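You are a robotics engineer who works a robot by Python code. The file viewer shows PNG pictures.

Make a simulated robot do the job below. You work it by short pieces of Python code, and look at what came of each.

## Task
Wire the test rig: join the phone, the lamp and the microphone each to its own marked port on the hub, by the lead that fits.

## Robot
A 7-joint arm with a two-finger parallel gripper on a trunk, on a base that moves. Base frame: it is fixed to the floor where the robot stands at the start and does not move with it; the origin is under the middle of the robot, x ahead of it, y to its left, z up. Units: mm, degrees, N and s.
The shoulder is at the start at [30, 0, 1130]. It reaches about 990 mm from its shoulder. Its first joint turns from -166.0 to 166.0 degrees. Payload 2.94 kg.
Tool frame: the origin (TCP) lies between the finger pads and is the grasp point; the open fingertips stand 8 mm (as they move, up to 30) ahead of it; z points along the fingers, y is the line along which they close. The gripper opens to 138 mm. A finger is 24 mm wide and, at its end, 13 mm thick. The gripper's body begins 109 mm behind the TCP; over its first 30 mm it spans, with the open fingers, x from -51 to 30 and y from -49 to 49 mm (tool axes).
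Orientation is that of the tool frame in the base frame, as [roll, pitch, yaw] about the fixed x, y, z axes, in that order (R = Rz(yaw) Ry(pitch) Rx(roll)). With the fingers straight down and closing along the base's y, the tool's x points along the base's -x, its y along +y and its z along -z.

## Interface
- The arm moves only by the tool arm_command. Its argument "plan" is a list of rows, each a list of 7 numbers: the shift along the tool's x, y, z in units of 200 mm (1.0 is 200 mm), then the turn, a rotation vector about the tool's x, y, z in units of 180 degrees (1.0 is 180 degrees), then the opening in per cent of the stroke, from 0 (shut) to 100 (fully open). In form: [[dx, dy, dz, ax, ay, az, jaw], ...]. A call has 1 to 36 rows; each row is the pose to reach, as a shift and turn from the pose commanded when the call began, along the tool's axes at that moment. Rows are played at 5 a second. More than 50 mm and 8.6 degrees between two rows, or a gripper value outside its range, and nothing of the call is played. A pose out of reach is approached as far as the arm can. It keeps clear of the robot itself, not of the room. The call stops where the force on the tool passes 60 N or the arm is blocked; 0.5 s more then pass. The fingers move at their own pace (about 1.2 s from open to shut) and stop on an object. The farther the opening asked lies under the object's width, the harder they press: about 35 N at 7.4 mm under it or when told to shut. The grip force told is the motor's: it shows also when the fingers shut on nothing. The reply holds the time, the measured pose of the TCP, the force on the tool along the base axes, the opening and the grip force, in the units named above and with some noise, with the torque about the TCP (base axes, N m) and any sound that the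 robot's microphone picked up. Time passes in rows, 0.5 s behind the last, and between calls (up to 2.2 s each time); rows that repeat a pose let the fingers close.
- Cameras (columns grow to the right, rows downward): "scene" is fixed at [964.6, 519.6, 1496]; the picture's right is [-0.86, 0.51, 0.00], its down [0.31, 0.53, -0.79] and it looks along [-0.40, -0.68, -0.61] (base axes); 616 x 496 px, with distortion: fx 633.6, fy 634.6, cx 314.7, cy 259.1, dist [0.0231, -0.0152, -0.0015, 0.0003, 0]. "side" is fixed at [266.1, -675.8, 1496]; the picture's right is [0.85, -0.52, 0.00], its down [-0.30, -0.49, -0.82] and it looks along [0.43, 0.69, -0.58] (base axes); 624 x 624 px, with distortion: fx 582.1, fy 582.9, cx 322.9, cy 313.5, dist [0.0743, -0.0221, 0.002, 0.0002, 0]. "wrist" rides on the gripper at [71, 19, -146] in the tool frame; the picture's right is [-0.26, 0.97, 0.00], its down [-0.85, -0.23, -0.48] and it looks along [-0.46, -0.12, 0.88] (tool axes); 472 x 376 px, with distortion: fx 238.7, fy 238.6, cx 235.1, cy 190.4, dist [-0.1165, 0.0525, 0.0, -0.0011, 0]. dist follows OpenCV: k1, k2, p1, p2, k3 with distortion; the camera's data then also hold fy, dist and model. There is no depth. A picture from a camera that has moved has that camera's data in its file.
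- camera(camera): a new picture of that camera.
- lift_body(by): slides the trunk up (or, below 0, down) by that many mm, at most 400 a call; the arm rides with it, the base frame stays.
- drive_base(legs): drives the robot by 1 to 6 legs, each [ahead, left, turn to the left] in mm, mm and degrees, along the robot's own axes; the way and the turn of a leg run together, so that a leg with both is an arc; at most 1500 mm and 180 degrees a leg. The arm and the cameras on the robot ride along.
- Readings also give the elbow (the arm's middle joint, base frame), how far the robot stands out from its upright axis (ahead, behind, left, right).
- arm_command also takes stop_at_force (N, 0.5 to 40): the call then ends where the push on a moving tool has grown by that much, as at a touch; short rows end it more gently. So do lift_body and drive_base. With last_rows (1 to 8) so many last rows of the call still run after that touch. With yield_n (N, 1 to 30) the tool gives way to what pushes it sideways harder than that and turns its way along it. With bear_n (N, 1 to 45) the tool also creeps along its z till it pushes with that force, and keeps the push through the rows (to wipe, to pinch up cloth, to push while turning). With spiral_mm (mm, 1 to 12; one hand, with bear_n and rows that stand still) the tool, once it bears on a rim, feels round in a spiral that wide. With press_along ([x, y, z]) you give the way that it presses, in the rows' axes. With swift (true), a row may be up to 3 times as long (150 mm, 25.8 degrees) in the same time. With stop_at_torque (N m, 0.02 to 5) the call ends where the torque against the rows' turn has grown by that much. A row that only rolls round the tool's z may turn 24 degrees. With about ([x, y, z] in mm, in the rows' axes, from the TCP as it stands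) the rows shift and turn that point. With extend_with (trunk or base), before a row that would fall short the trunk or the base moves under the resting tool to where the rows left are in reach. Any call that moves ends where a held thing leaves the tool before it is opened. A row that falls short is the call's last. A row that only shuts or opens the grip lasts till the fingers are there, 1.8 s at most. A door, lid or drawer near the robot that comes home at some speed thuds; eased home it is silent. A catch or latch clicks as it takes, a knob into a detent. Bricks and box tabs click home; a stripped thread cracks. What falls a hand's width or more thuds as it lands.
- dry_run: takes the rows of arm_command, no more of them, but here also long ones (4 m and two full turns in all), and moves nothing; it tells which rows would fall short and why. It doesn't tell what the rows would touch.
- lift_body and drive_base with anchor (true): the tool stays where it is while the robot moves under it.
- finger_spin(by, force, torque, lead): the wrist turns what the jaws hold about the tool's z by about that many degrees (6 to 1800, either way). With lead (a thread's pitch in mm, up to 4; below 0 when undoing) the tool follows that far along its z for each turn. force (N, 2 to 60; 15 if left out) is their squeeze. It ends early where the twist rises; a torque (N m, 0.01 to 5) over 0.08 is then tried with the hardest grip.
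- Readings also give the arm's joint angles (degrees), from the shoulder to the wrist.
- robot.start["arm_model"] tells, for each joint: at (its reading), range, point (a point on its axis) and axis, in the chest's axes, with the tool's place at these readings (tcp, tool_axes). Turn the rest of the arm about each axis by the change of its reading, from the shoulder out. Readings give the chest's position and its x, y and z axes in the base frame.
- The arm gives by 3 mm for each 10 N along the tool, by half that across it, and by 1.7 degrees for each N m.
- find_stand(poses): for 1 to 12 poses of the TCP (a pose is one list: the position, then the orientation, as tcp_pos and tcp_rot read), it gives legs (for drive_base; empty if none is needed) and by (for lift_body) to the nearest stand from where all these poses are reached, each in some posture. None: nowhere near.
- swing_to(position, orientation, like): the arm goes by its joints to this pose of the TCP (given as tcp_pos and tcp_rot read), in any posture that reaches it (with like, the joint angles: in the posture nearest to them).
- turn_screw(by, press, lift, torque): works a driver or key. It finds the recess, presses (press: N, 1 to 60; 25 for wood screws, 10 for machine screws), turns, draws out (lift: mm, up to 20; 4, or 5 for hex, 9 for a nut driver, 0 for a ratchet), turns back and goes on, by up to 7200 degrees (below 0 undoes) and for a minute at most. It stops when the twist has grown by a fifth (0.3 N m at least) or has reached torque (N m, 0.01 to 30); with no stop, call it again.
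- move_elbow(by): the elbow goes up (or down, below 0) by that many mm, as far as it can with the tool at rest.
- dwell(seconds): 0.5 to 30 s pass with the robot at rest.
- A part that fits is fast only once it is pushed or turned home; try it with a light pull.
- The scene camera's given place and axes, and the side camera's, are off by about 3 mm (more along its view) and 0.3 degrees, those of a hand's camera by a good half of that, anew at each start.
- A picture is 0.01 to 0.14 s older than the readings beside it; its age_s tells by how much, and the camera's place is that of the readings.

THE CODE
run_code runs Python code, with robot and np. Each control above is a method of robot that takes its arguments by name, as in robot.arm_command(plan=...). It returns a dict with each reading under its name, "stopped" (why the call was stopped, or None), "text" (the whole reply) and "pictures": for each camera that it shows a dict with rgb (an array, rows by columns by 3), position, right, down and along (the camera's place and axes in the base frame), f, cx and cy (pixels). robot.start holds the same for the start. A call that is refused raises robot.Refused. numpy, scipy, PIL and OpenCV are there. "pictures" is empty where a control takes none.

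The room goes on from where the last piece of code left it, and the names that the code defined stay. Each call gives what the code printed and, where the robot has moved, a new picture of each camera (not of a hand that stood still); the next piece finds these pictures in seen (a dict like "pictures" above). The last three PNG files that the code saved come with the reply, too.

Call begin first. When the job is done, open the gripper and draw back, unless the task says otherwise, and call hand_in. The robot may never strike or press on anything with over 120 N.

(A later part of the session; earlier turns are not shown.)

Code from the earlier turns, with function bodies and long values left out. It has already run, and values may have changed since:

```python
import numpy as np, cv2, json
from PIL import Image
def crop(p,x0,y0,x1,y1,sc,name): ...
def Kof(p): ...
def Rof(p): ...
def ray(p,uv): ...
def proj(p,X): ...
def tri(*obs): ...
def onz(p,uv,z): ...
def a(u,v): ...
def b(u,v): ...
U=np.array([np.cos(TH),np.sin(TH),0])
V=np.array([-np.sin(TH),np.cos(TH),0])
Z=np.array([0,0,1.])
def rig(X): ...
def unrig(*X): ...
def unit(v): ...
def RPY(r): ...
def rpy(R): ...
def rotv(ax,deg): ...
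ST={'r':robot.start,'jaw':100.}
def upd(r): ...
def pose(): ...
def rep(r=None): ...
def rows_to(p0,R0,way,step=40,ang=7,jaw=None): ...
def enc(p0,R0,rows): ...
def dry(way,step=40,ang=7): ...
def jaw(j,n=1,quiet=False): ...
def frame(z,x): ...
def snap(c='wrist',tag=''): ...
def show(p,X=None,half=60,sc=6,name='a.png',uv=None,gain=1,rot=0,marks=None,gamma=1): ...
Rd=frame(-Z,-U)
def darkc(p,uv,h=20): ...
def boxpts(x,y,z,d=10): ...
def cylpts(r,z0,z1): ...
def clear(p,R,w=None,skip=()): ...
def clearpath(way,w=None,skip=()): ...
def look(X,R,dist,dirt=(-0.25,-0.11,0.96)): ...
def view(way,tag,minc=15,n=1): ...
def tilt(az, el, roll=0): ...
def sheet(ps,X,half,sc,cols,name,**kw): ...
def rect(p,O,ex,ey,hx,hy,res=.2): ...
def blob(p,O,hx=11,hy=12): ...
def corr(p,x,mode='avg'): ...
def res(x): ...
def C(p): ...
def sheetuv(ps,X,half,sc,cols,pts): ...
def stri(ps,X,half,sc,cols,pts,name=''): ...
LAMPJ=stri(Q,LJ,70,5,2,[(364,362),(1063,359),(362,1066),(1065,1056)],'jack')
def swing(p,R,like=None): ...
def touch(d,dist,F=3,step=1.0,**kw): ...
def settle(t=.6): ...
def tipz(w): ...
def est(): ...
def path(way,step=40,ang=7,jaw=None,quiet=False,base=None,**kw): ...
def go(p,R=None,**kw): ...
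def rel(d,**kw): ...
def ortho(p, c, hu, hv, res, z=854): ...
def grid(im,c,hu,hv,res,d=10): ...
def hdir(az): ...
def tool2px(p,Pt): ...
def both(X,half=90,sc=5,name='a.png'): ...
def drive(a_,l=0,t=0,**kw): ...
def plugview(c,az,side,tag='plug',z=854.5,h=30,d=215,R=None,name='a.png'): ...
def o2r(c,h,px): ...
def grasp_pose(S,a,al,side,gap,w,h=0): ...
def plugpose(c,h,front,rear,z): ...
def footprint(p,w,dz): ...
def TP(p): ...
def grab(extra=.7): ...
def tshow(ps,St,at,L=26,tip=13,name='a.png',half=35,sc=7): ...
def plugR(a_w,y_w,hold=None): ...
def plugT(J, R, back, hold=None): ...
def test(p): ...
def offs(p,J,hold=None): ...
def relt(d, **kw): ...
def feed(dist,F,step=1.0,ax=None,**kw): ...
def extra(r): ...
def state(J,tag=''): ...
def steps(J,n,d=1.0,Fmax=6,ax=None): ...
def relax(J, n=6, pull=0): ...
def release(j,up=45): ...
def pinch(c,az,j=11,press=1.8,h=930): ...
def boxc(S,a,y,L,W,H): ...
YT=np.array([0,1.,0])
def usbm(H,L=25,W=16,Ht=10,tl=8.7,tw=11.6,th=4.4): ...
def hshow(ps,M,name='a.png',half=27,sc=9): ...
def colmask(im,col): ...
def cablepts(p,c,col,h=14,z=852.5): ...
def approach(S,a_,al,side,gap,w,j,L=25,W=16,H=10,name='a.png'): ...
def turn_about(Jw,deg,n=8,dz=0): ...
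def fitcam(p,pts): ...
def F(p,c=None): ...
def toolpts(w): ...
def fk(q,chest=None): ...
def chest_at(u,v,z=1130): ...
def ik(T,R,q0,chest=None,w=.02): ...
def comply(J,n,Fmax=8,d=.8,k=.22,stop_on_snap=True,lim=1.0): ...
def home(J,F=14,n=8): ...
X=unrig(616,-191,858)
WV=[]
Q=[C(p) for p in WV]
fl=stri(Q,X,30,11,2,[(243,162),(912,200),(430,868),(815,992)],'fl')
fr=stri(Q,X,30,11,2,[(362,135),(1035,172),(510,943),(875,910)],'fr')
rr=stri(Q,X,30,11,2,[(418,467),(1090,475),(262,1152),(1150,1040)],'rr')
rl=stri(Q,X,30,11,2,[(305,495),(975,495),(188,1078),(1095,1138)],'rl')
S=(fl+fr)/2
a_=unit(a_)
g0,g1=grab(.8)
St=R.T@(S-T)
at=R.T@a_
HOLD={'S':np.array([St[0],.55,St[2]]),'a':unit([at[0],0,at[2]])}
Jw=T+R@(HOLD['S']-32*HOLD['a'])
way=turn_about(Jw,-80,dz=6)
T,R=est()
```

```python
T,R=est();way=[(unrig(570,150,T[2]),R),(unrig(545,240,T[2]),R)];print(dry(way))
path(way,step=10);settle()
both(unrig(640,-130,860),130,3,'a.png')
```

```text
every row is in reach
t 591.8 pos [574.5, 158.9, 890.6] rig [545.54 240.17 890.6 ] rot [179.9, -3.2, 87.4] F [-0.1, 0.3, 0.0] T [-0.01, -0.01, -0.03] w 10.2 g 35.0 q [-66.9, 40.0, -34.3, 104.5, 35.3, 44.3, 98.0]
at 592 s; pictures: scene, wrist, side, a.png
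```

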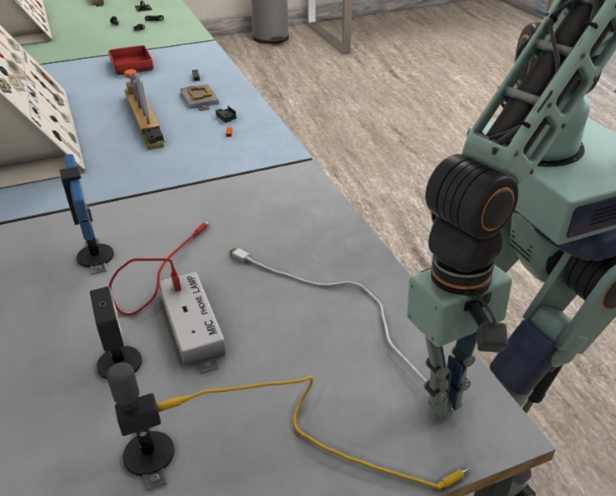

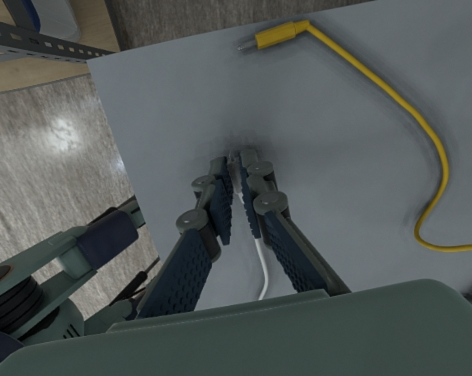

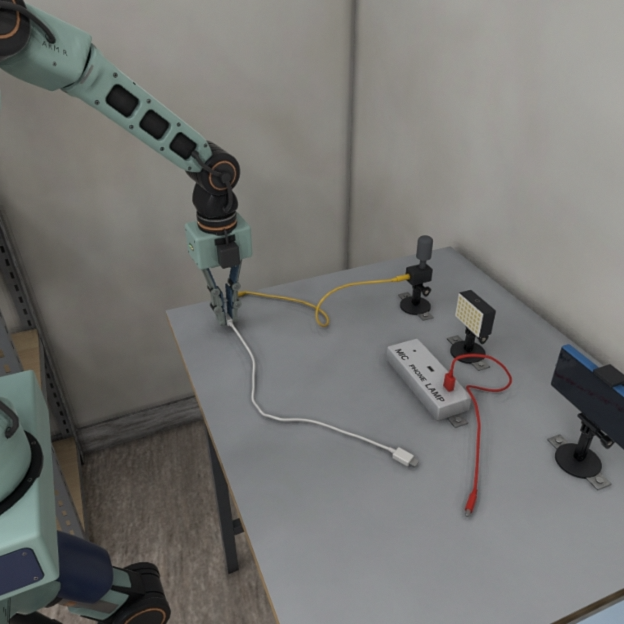

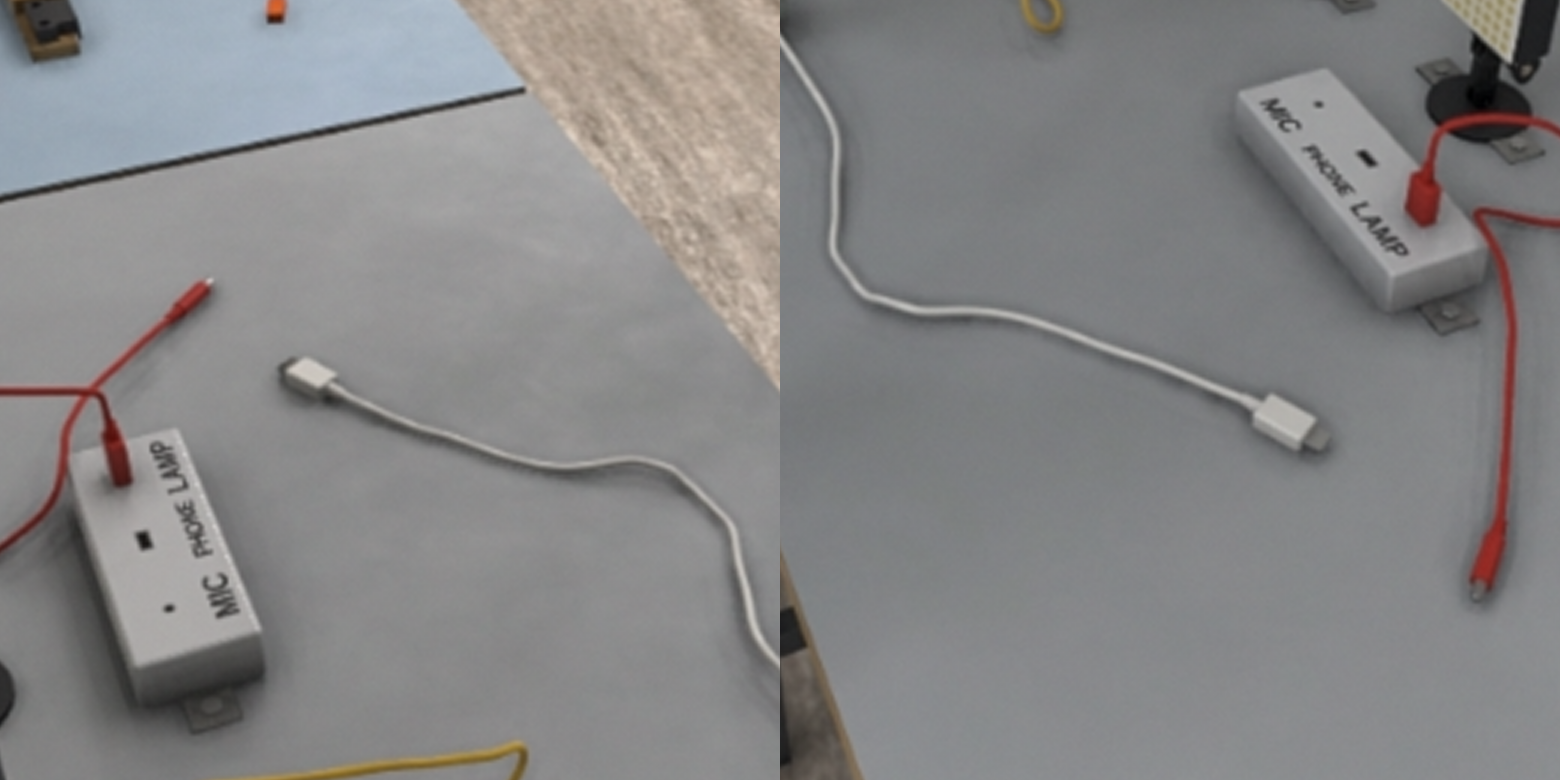

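```python
T,R=est();go(unrig(548,228,884),R,step=6,quiet=True)
r=touch(-Z,9,2);ST['est']=None;rep()
jaw(13,3,quiet=True);settle(1);rel([0,0,50],step=10,quiet=True);jaw(80,2,quiet=True)
path([(unrig(580,100,1000),frame(-Z,hdir(150))),(unrig(680,-150,1020),frame(-Z,hdir(200)))],quiet=True)
pb=plugview((735,-265),-125,1,z=855,h=30)
```

```text
t 595.3 pos [574.2, 145.9, 879.8] rig [547.12 227.26 879.8 ] rot [179.8, -3.4, 87.3] F [-0.5, -0.3, 0.7] T [0.02, 0.0, 0.0] w 10.2 g 34.7 q [-65.7, 40.8, -34.2, 106.0, 37.1, 42.7, 94.9] STOP stopped in row 8: the force on the tool changed by as much as was asked; the commanded pose now lies on the row's line, as far along as the tool got
plug 159 (41.4, 'fing2', 'phstand') err [-0.06 -1.21 -1.81] [4.1, 48.9, -15.7, 73.6, 13.5, 59.2, -75.9]
at 606 s; pictures: scene, wrist, side, a.png
```

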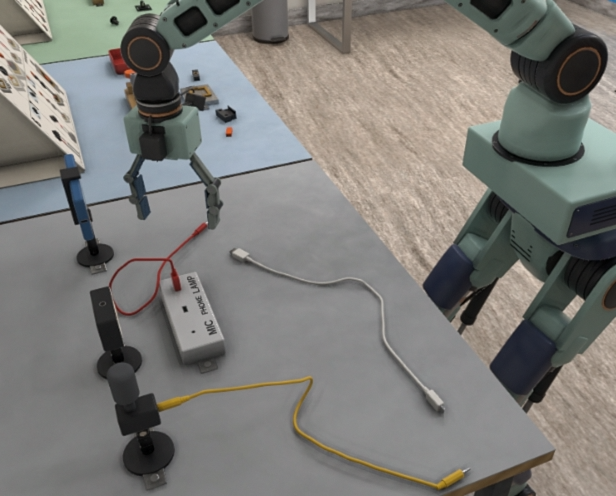

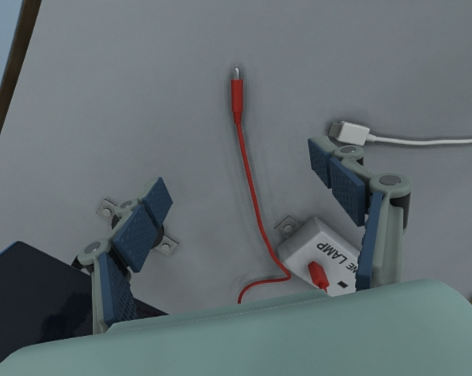

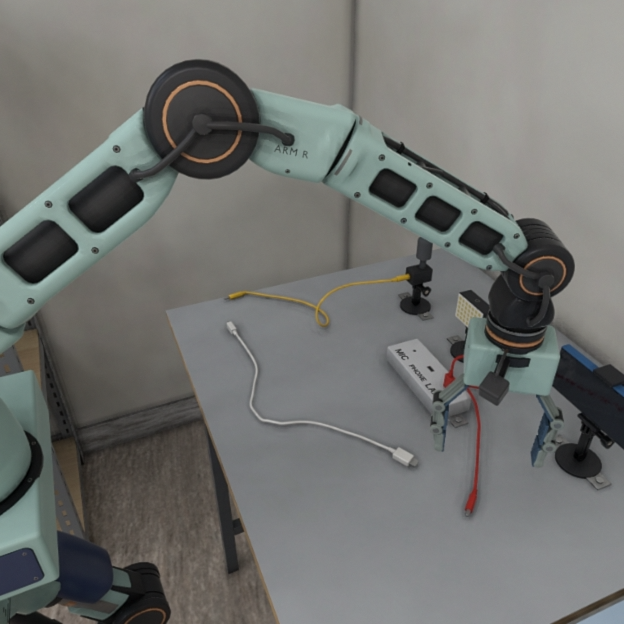

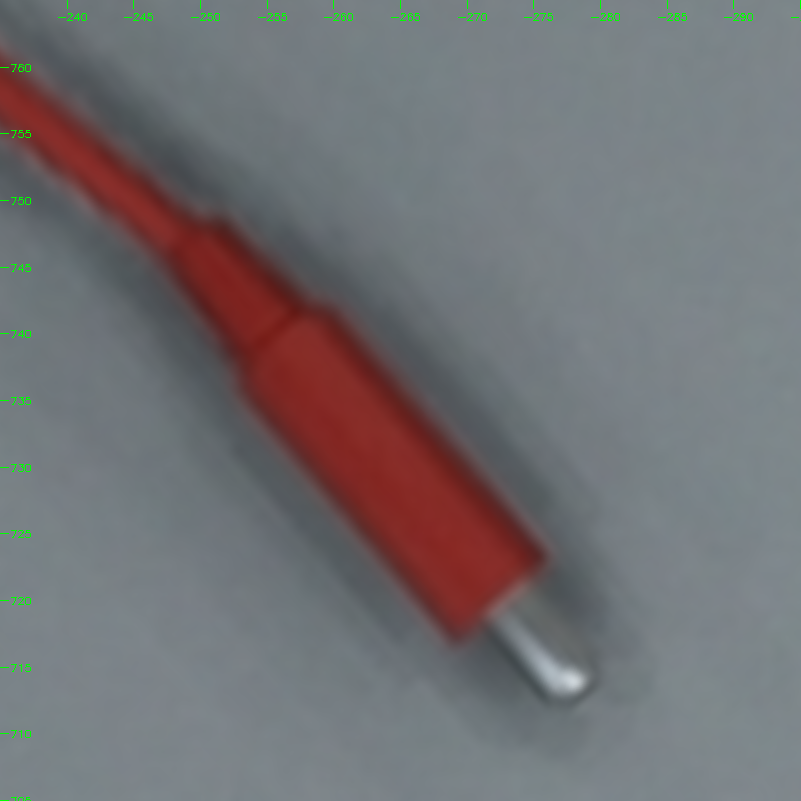

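```python
S,a_=plugpose((735,-265),30,[(553,560),(457,648)],[(328,302),(232,385)],854.8)
T,R=grasp_pose(S,a_,16,1,2,10)
H={'S':R.T@(S-T),'a':R.T@a_}
for az in (0,-20,-35,20):
    Rl=plugR(-Z,hdir(az+90),H)
    way=[(T+50*Z,R),(T,R),(T+120*Z,R),(unrig(760,-200,1060),Rd),(unrig(840,-60,1090),tilt(az,50)),(plugT(LAMPJ,Rl,60,H),Rl),(plugT(LAMPJ,Rl,-2,H),Rl)]
    print(az,dry(way),clear(plugT(LAMPJ,Rl,0,H),Rl,10)[:4])
T,R,p=approach(S,a_,16,1,2,10,14,L=26,W=9.7,H=0)
```

```text
shoulder [ 719.7  -272.88] len 25.816264858611834 az -139.18205305398766
0 every row is in reach [(2.4, 'fing', 'lamp'), (20.2, 'fing2', 'lamp'), (53.1, 'body', 'redA'), (63.8, 'fing2', 'redA')]
-20 every row is in reach [(2.4, 'fing', 'lamp'), (11.4, 'fing2', 'lamp'), (72.2, 'cam', 'hub'), (82.0, 'cam', 'table')]
-35 every row is in reach [(2.4, 'fing', 'lamp'), (8.8, 'fing2', 'lamp'), (70.5, 'body', 'michead'), (74.7, 'body', 'mic')]
20 every row is in reach [(2.4, 'fing', 'lamp'), (11.5, 'fing2', 'lamp'), (29.3, 'body', 'redA'), (41.9, 'fing2', 'redA')]
every row is in reach ((15.4, 'fing', 'table'), 7, 8)
t 608.3 pos [692.4, -362.8, 898.5] rig [ 737.52 -259.05  898.5 ] rot [-180.0, -16.0, -147.6] F [0.4, -0.5, 0.2] T [0.03, -0.06, -0.04] w 19.5 g 0.0 q [-2.8, 56.9, -25.3, 67.4, 8.7, 68.5, -57.9]  
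a.png origin 192 118 scale 8
at 609 s; pictures: scene, wrist, side, a.png
```

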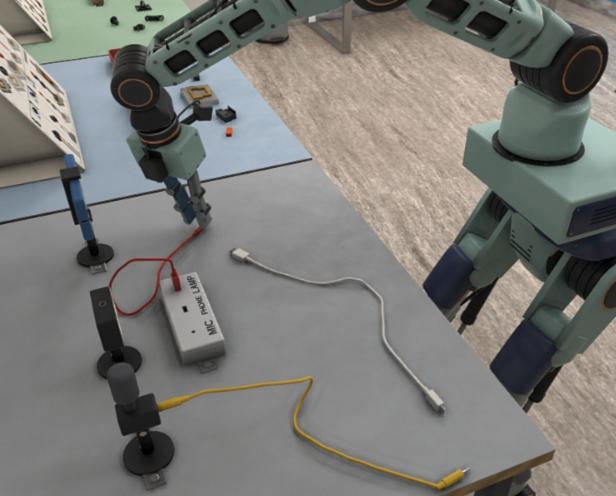

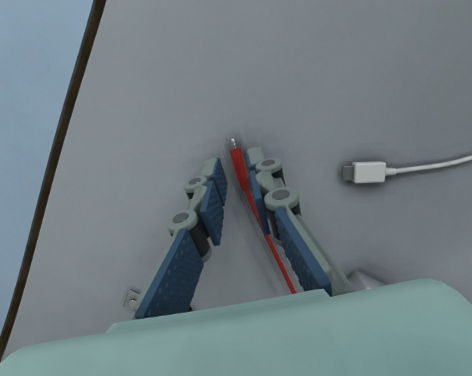

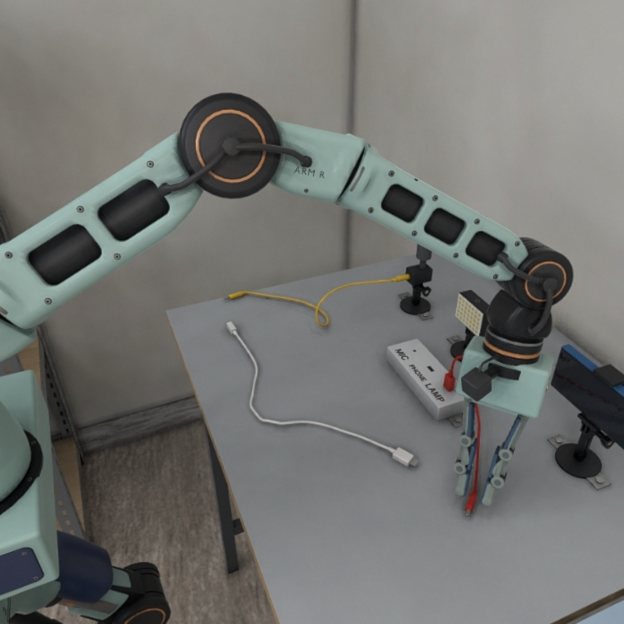

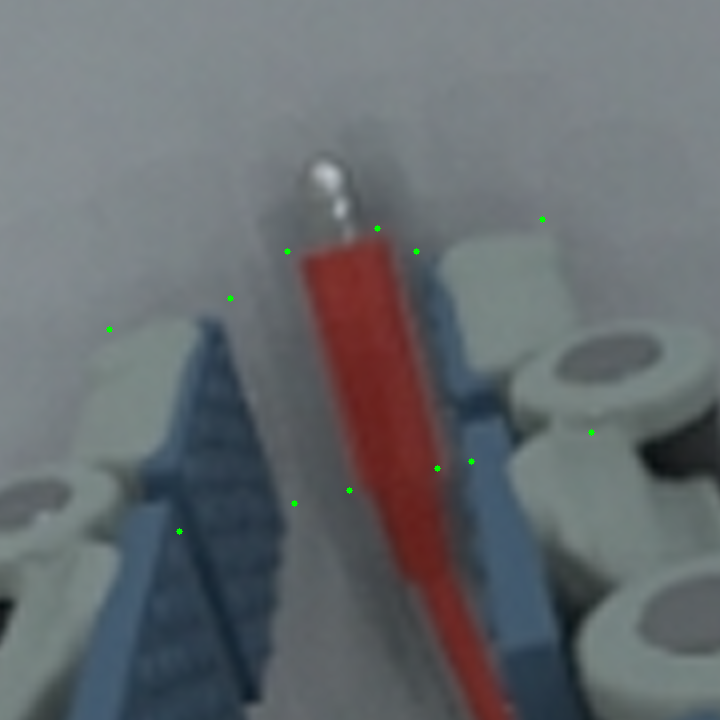

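```python
relt(R[:,1]*1.8+a_*.3,quiet=True)
g0,g1=grab(.9)
T,R=test(g1);St=R.T@(S-T);at=R.T@a_;HOLD={'S':np.array([St[0],.55,St[2]]),'a':unit([at[0],0,at[2]])};print(St,HOLD)
gs=[g0,g1]
for dz in (4,20):
    rel([0,0,dz],step=3,quiet=True);settle(1);gs.append(snap());rep()
def roundm(H,L=26,W=9.7,tl=9.3): return np.array([H['S']+s_*W/2*YT-l*H['a'] for s_ in(1,-1) for l in (0,L)]+[H['S']+tl*H['a']])
hshow(gs,roundm(HOLD),sc=7,half=25)
```

```text
t 612.9 pos [690.5, -361.4, 880.3] rig [ 735.44 -257.94  880.3 ] rot [180.0, -16.1, -147.5] F [-0.2, 0.0, 0.6] T [0.02, -0.02, 0.0] w 19.5 g 0.1 q [-2.8, 57.8, -24.9, 68.4, 8.8, 66.6, -57.5] STOP stopped in row 11: the force on the tool changed by as much as was asked; the commanded pose now lies on the row's line, as far along as the tool got
F [0.18 0.07 2.37]
t 615.1 pos [690.2, -361.2, 880.0] rig [ 735.11 -257.78  880.  ] rot [180.0, -16.1, -147.2] F [0.7, -0.3, 0.3] T [0.02, -0.01, 0.0] w 10.0 g 34.9 q [-2.8, 57.8, -24.8, 68.6, 8.7, 66.3, -57.8]  
F [-0.32  0.14  0.12]
[13.62 -1.4  30.26] {'S': array([13.62,  0.55, 30.26]), 'a': array([0.96, 0.  , 0.28])}
t 617.4 pos [691.1, -360.8, 885.2] rig [ 735.94 -257.26  885.2 ] rot [180.0, -16.1, -147.2] F [1.0, 0.0, 0.7] T [-0.01, 0.01, -0.03] w 10.0 g 34.7 q [-2.8, 57.4, -24.8, 68.6, 8.6, 66.7, -57.8]  
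t 620.1 pos [691.1, -360.4, 902.7] rig [ 735.89 -256.86  902.7 ] rot [180.0, -16.1, -147.2] F [-0.5, -0.8, -0.2] T [0.03, 0.01, -0.02] w 10.0 g 35.1 q [-2.9, 55.7, -25.0, 68.3, 8.1, 68.6, -57.9]
at 620 s; pictures: scene, wrist, side, a.png
```

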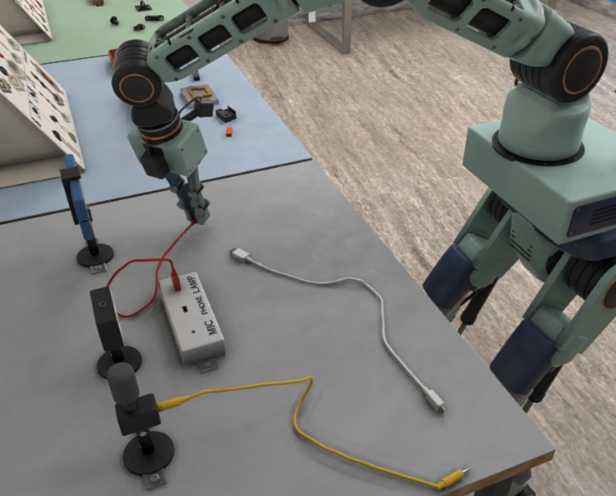

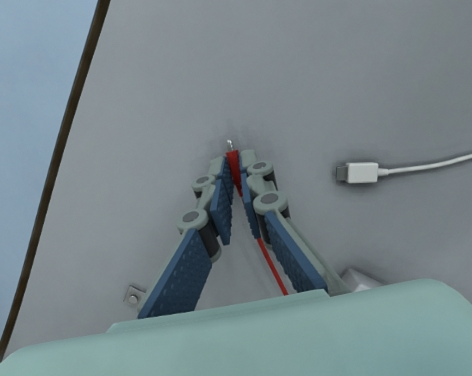

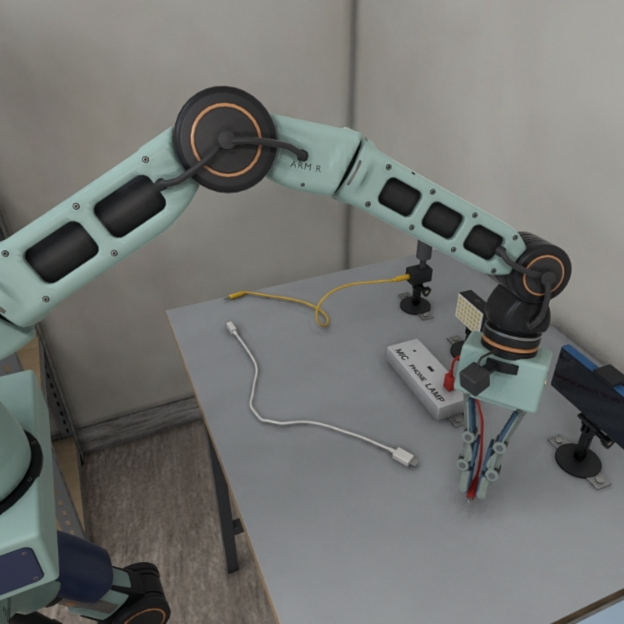

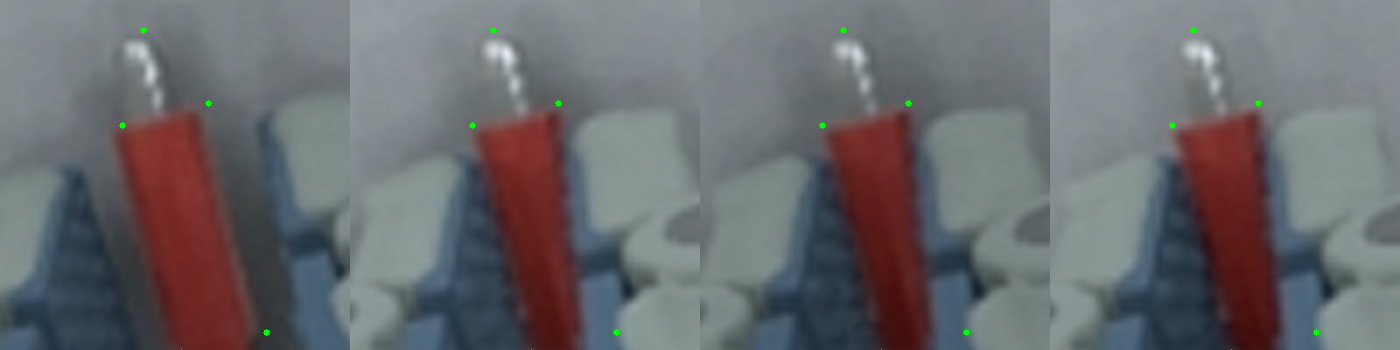

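```python
HOLD['S']-=.7*HOLD['a'];gb=gs[-1]
Rl=plugR(-Z,hdir(-15+90));T,R=est()
way=[(T+100*Z,R),(unrig(750,-200,1060),frame(-Z,hdir(195))),(unrig(800,-110,1090),tilt(-10,35)),(plugT(LAMPJ,Rl,75),Rl)]
print(dry(way+[(plugT(LAMPJ,Rl,-2),Rl)]),clearpath(way,10))
path(way[:3],step=12,ang=3);settle()
both(unrig(850,-80,960),110,3,'a.png')
```

```text
every row is in reach ((36.4, 'fing', 'table'), 0, 33)
t 627.6 pos [774.2, -225.9, 1091.3] rig [ 798.7  -111.77 1091.3 ] rot [179.9, 35.1, 161.8] F [-0.1, -0.2, -0.7] T [0.04, 0.02, 0.07] w 10.0 g 35.2 q [-30.5, 22.4, -36.8, 101.6, 17.1, 25.9, -3.0]
at 628 s; pictures: scene, wrist, side, a.png
```

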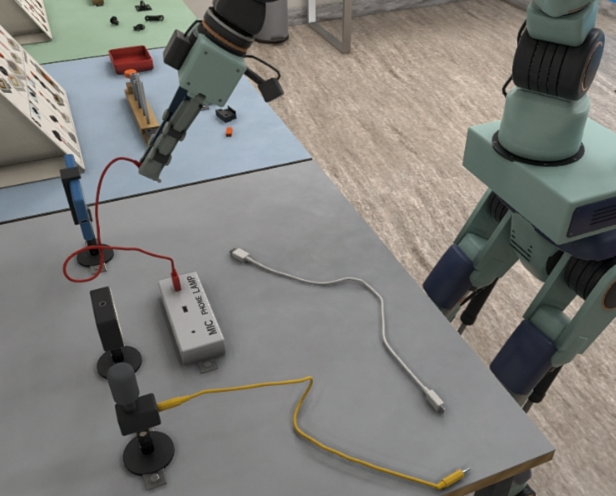

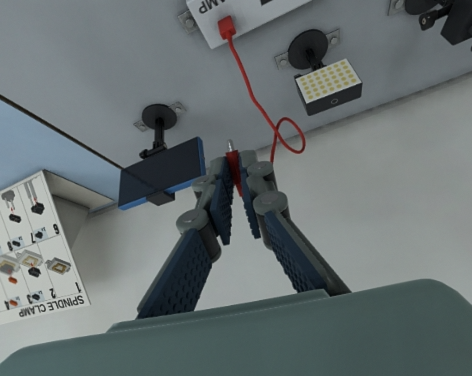

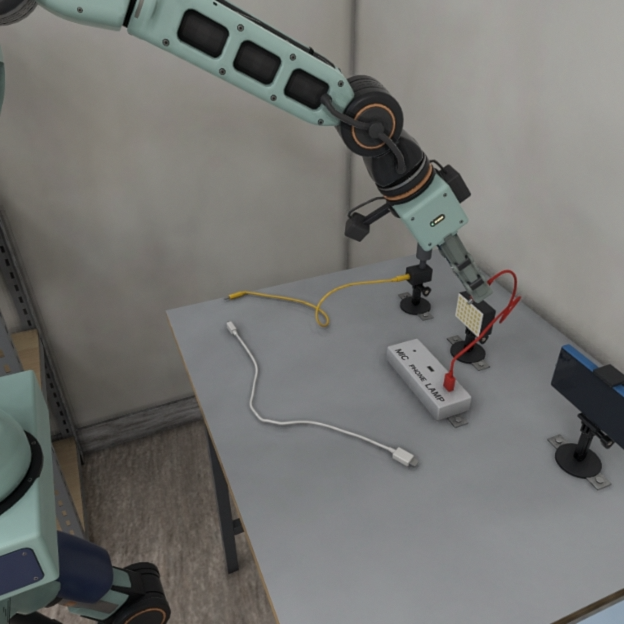

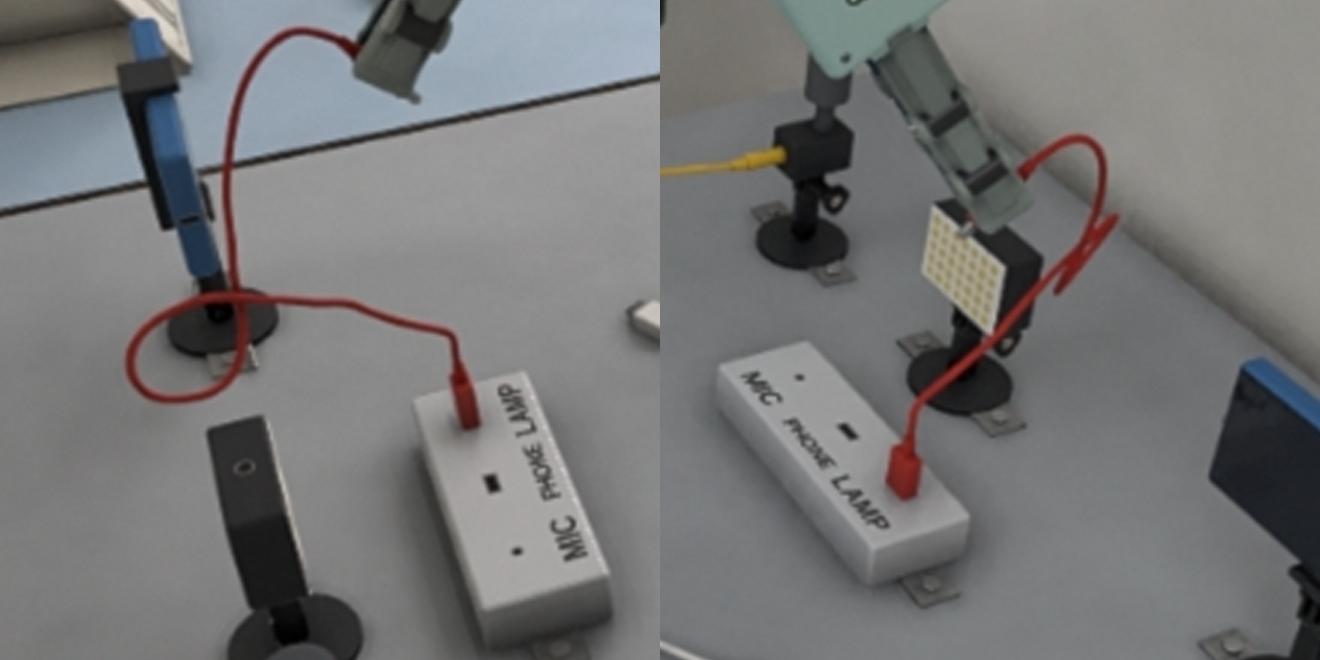

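```python
J=LAMPJ
way=[(unrig(870,-70,1085),tilt(-12,55)),(plugT(J,Rl,75),Rl)]
path(way,step=10,ang=3);p=state(J,'75')
both(unrig(900,-50,980),90,4,'a.png')
show(C(p),J+25*Z,50,8,'b.png',marks=[J],gamma=.7)
```

```text
t 632.4 pos [876.7, -122.7, 1056.6] rig [ 885.23    5.14 1056.6 ] rot [179.7, 74.1, 156.2] F [-0.2, 0.1, -0.8] T [0.04, 0.01, -0.01] w 10.0 g 34.8 q [-58.7, 52.7, -52.8, 105.2, 41.3, -23.0, 10.5]  
75 socket-shoulder [ -0.79   1.11 -74.52] axis [ 0.  0. -1.] F [ 0.37 -0.16 -0.21] T [ 0.02  0.01 -0.01] w 10.0
b.png origin 165 34 scale 8
at 633 s; pictures: scene, wrist, side, a.png, b.png
```

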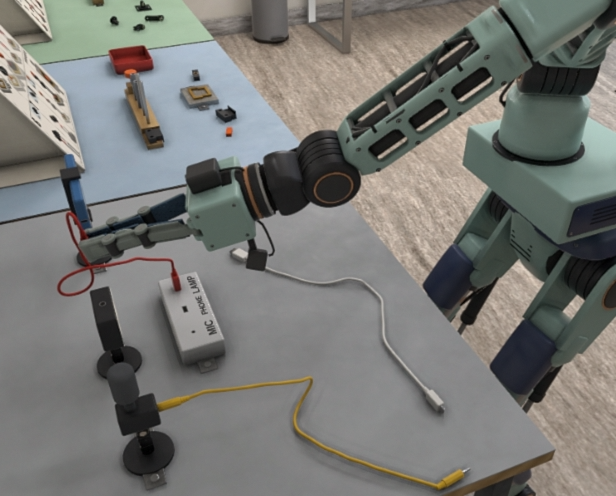

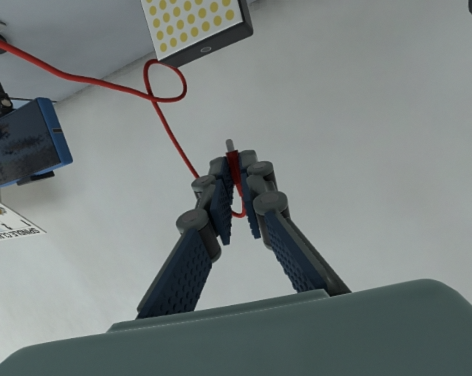

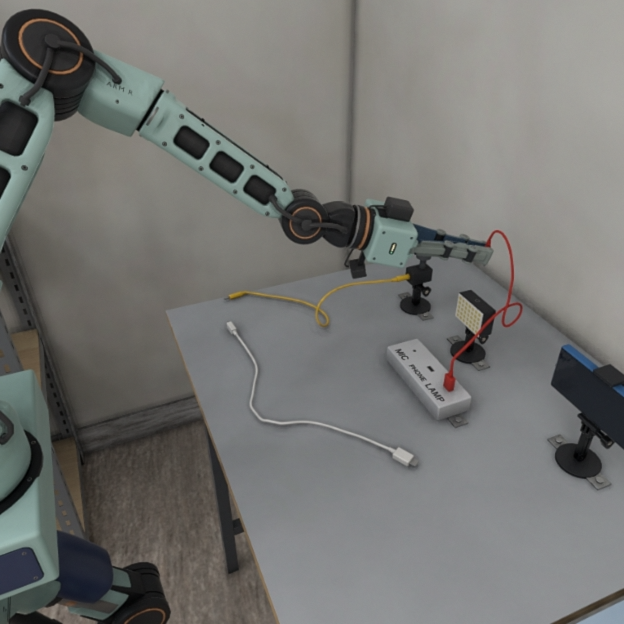

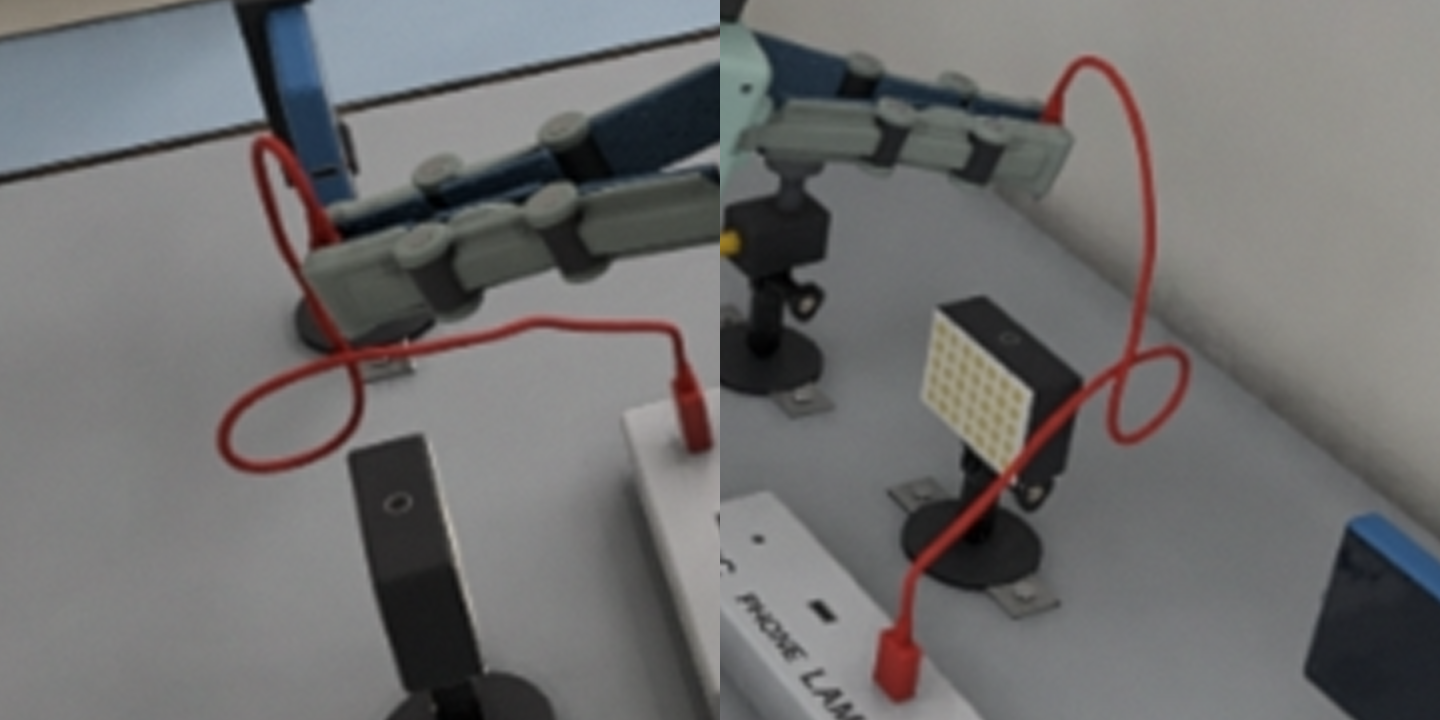

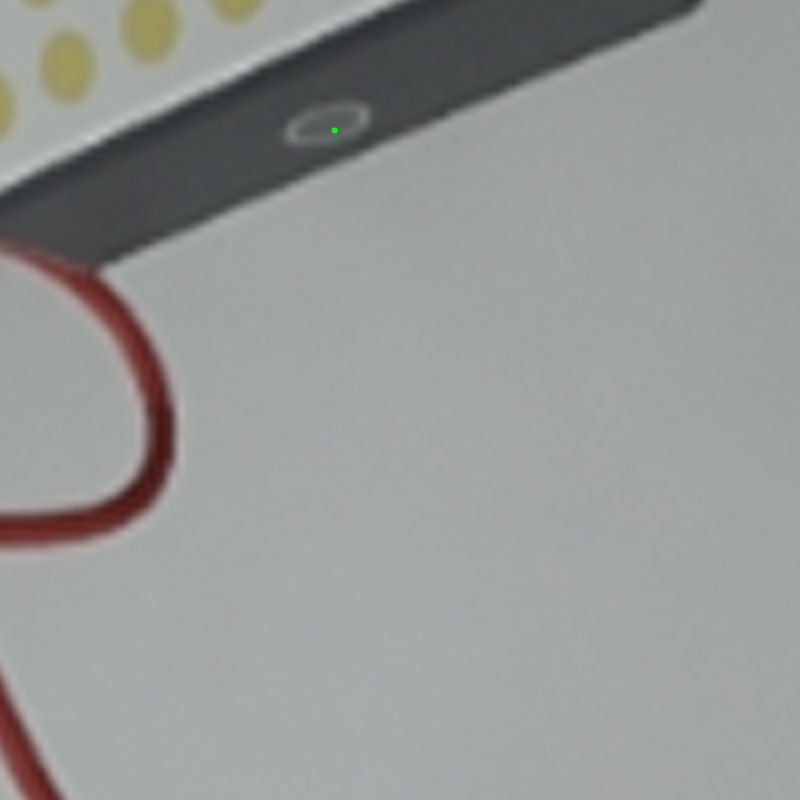

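```python
ims=[]
for back in (50,30,14):
    go(plugT(J,Rl,back),Rl,step=8,quiet=True,stop_at_force=4);p=state(J,str(back))
    T,R=test(p);ax=[T+R@(HOLD['S']+l*HOLD['a']) for l in (0,9.3)];Pz=ax[0]+(J[2]-ax[0][2])*Z
    ims.append(show(C(p),J+6*Z,25,10,name=None,marks=[J,Pz,*ax],gamma=.7))
Image.fromarray(np.hstack(ims)).save('a.png');rep()
```

```text
50 socket-shoulder [  0.17  -0.6  -50.61] axis [ 0.  0. -1.] F [ 0.01 -0.34 -0.25] T [-0.02  0.03  0.02] w 10.0
30 socket-shoulder [  0.09  -0.59 -29.99] axis [-0.  0. -1.] F [ 0.06 -0.19 -0.09] T [-0.    0.02  0.02] w 10.0
14 socket-shoulder [ -0.31  -0.17 -14.01] axis [ 0.  0. -1.] F [-0.03 -0.08  0.14] T [-0.    0.01  0.03] w 10.0
t 638.5 pos [876.1, -121.8, 996.4] rig [884.51   5.95 996.4 ] rot [179.7, 74.0, 156.7] F [0.6, -0.4, -0.1] T [0.0, 0.01, 0.03] w 10.0 g 35.1 q [-55.5, 58.4, -47.5, 104.7, 40.8, -28.8, 14.5]
at 638 s; pictures: scene, wrist, side, a.png
```

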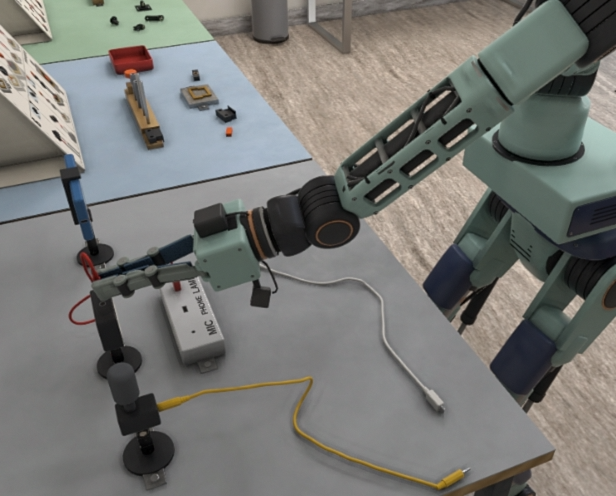

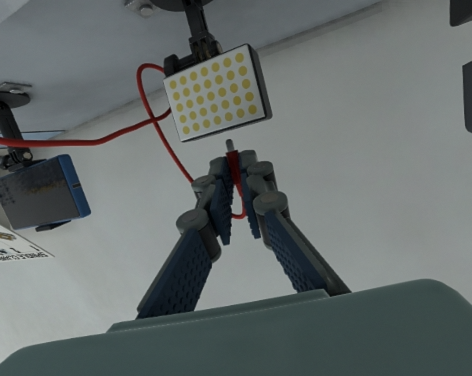

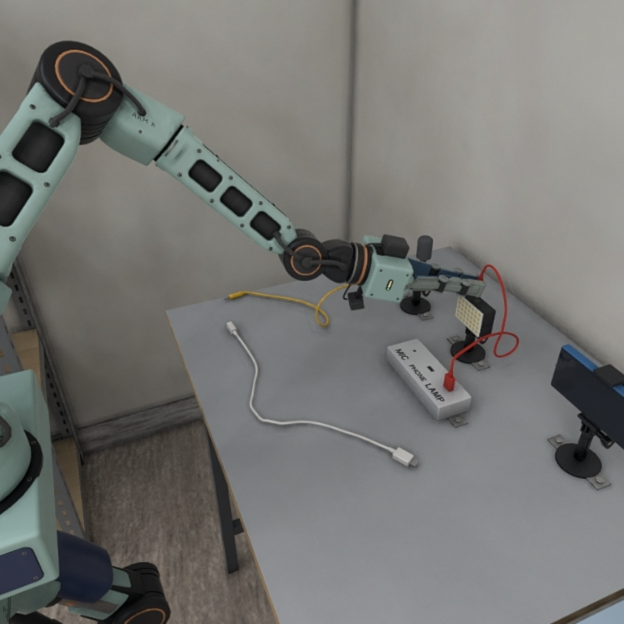

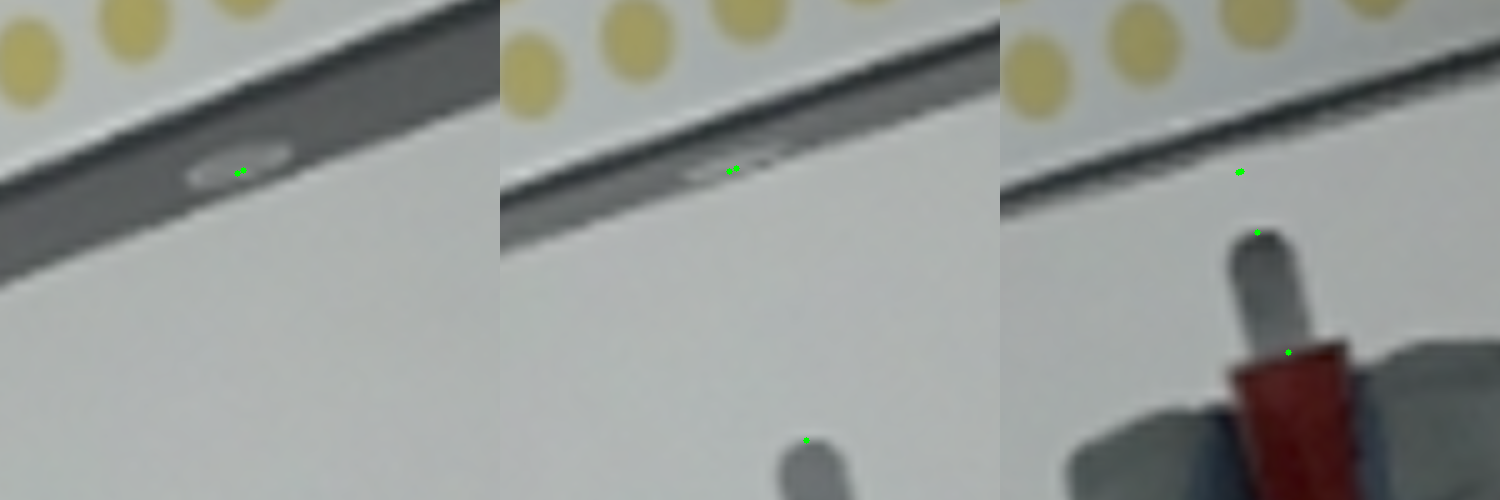

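```python
comply(J,12,Fmax=6,d=1.0)
p=snap();hshow([gb,p],roundm(HOLD),sc=9,half=25)
```

```text
0 mv [ 0.  0. -1.] gap [ -1.41   0.83 -12.82] F [-0.05 -0.19 -0.57] T [-0.01  0.05  0.02] w 10.0 
1 mv [ 0.  0. -1.] gap [  0.9    0.26 -11.52] F [ 0.33 -0.16  0.03] T [0.01 0.02 0.  ] w 10.0 
2 mv [ 0.  0. -1.] gap [  0.86  -0.   -11.62] F [-0.01 -0.07 -0.06] T [-0.03  0.01  0.01] w 10.0 
3 mv [ 0.  0. -1.] gap [-0.05 -0.03 -9.42] F [-0.01  0.2  -0.1 ] T [-0.    0.01  0.  ] w 10.0 
4 mv [ 0.  0. -1.] gap [-0.73  0.14 -8.16] F [0.52 0.12 0.  ] T [-0.03 -0.01  0.03] w 10.0 
5 mv [ 0.  0. -1.] gap [-0.38 -0.22 -7.16] F [-0.25  0.1   0.79] T [ 0.   -0.01  0.02] w 10.0 
6 mv [ 0.  0. -1.] gap [-0.39 -0.12 -6.66] F [-1.84  0.59  1.68] T [0.03 0.03 0.02] w 10.0 
7 mv [-0.4   0.13 -1.  ] gap [ 0.56  0.73 -7.31] F [-0.45  0.25  2.89] T [ 0.02 -0.07  0.01] w 10.0 
8 mv [ 0.  0. -1.] gap [ 0.53  0.79 -7.05] F [0.21 0.29 3.28] T [-0.01 -0.06  0.  ] w 10.0 
9 mv [ 0.01  0.   -1.  ] gap [ 0.53  0.79 -6.85] F [-0.23  0.45  3.43] T [-0.01 -0.08  0.  ] w 10.0 
10 mv [ 0.01  0.   -1.  ] gap [-0.67  0.07 -6.34] F [0.64 1.34 3.98] T [ 0.05 -0.14  0.04] w 10.0 
11 mv [ 0.16  0.3  -1.  ] gap [ 0.47 -0.21 -4.14] F [-0.45  0.08  4.74] T [-0.02 -0.12  0.02] w 10.0
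at 650 s; pictures: scene, wrist, side, a.png
```

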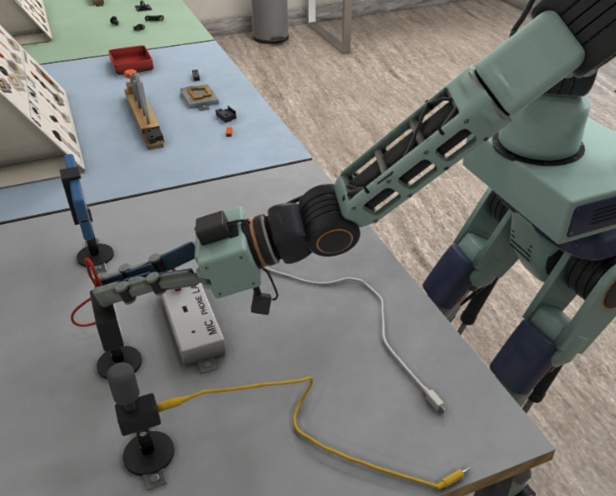

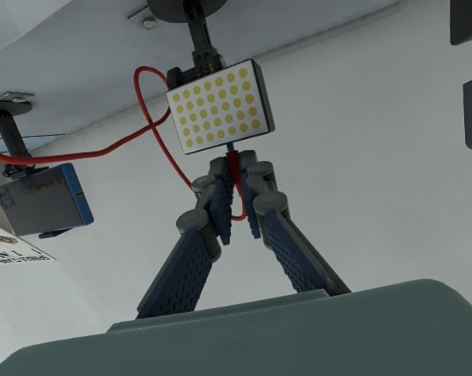

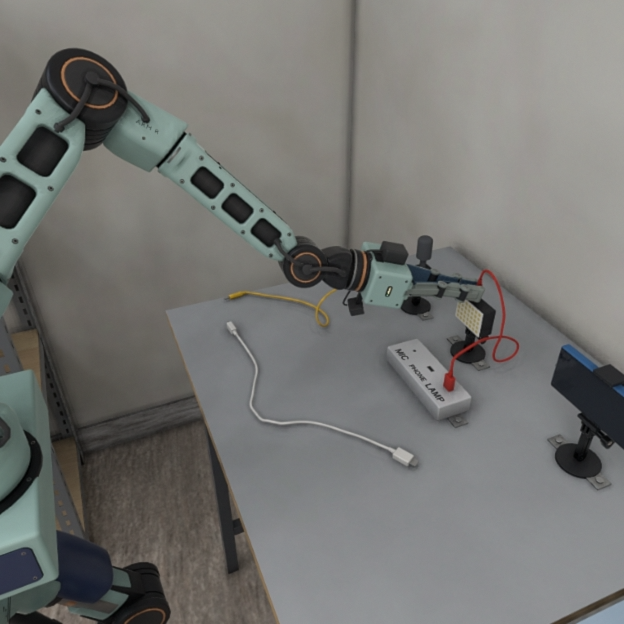

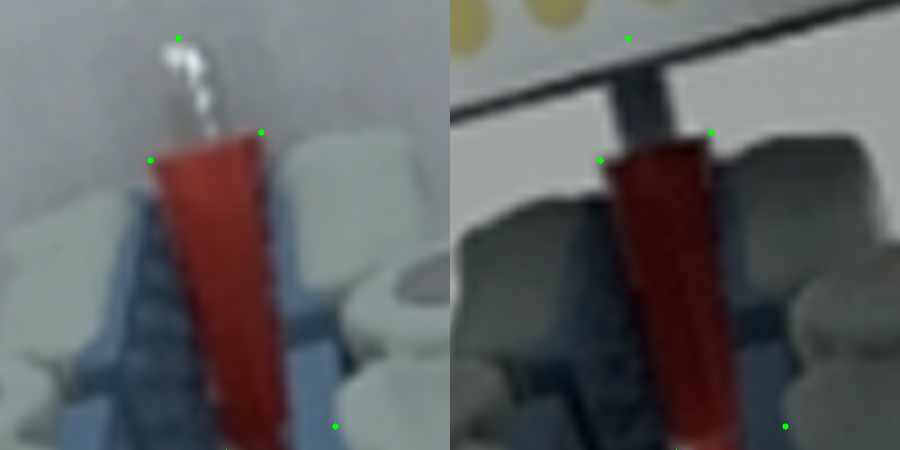

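```python
comply(J,12,Fmax=14,d=1.0)
p=snap();hshow([gb,p],roundm(HOLD),sc=9,half=25)
```

```text
0 mv [ 0.01  0.   -1.  ] gap [ 0.45 -0.3  -3.99] F [-0.41  0.56  5.63] T [-0.02 -0.13  0.  ] w 10.0 
1 mv [-0.07  0.12 -1.  ] gap [-0.65 -0.5  -3.03] F [-0.88  0.32  6.72] T [-0.07 -0.15 -0.04] w 10.0 
2 mv [-0.16  0.07 -1.  ] gap [-0.69 -0.54 -2.58] F [-1.09  0.52  7.99] T [-0.02 -0.22 -0.01] w 10.0 
3 mv [-0.2   0.11 -1.  ] gap [-0.35 -0.38 -3.67] F [0.86 0.27 9.23] T [-0.06 -0.25  0.  ] w 10.0 
4 mv [ 0.25  0.06 -1.  ] gap [-0.36 -0.42 -3.47] F [-0.61  0.41  9.61] T [-0.03 -0.2   0.  ] w 10.0 
5 mv [ 0.02 -0.   -1.  ] gap [-0.55  0.08 -0.68] F [-0.69  0.25  8.25] T [-0.02 -0.17  0.04] w 10.0 
   >> heard: snap
6 mv [-0.11  0.05 -1.  ] gap [-0.15  0.85  0.12] F [-0.74  0.21  7.65] T [-0.03 -0.17  0.01] w 10.0
at 657 s; pictures: scene, wrist, side, a.png
```

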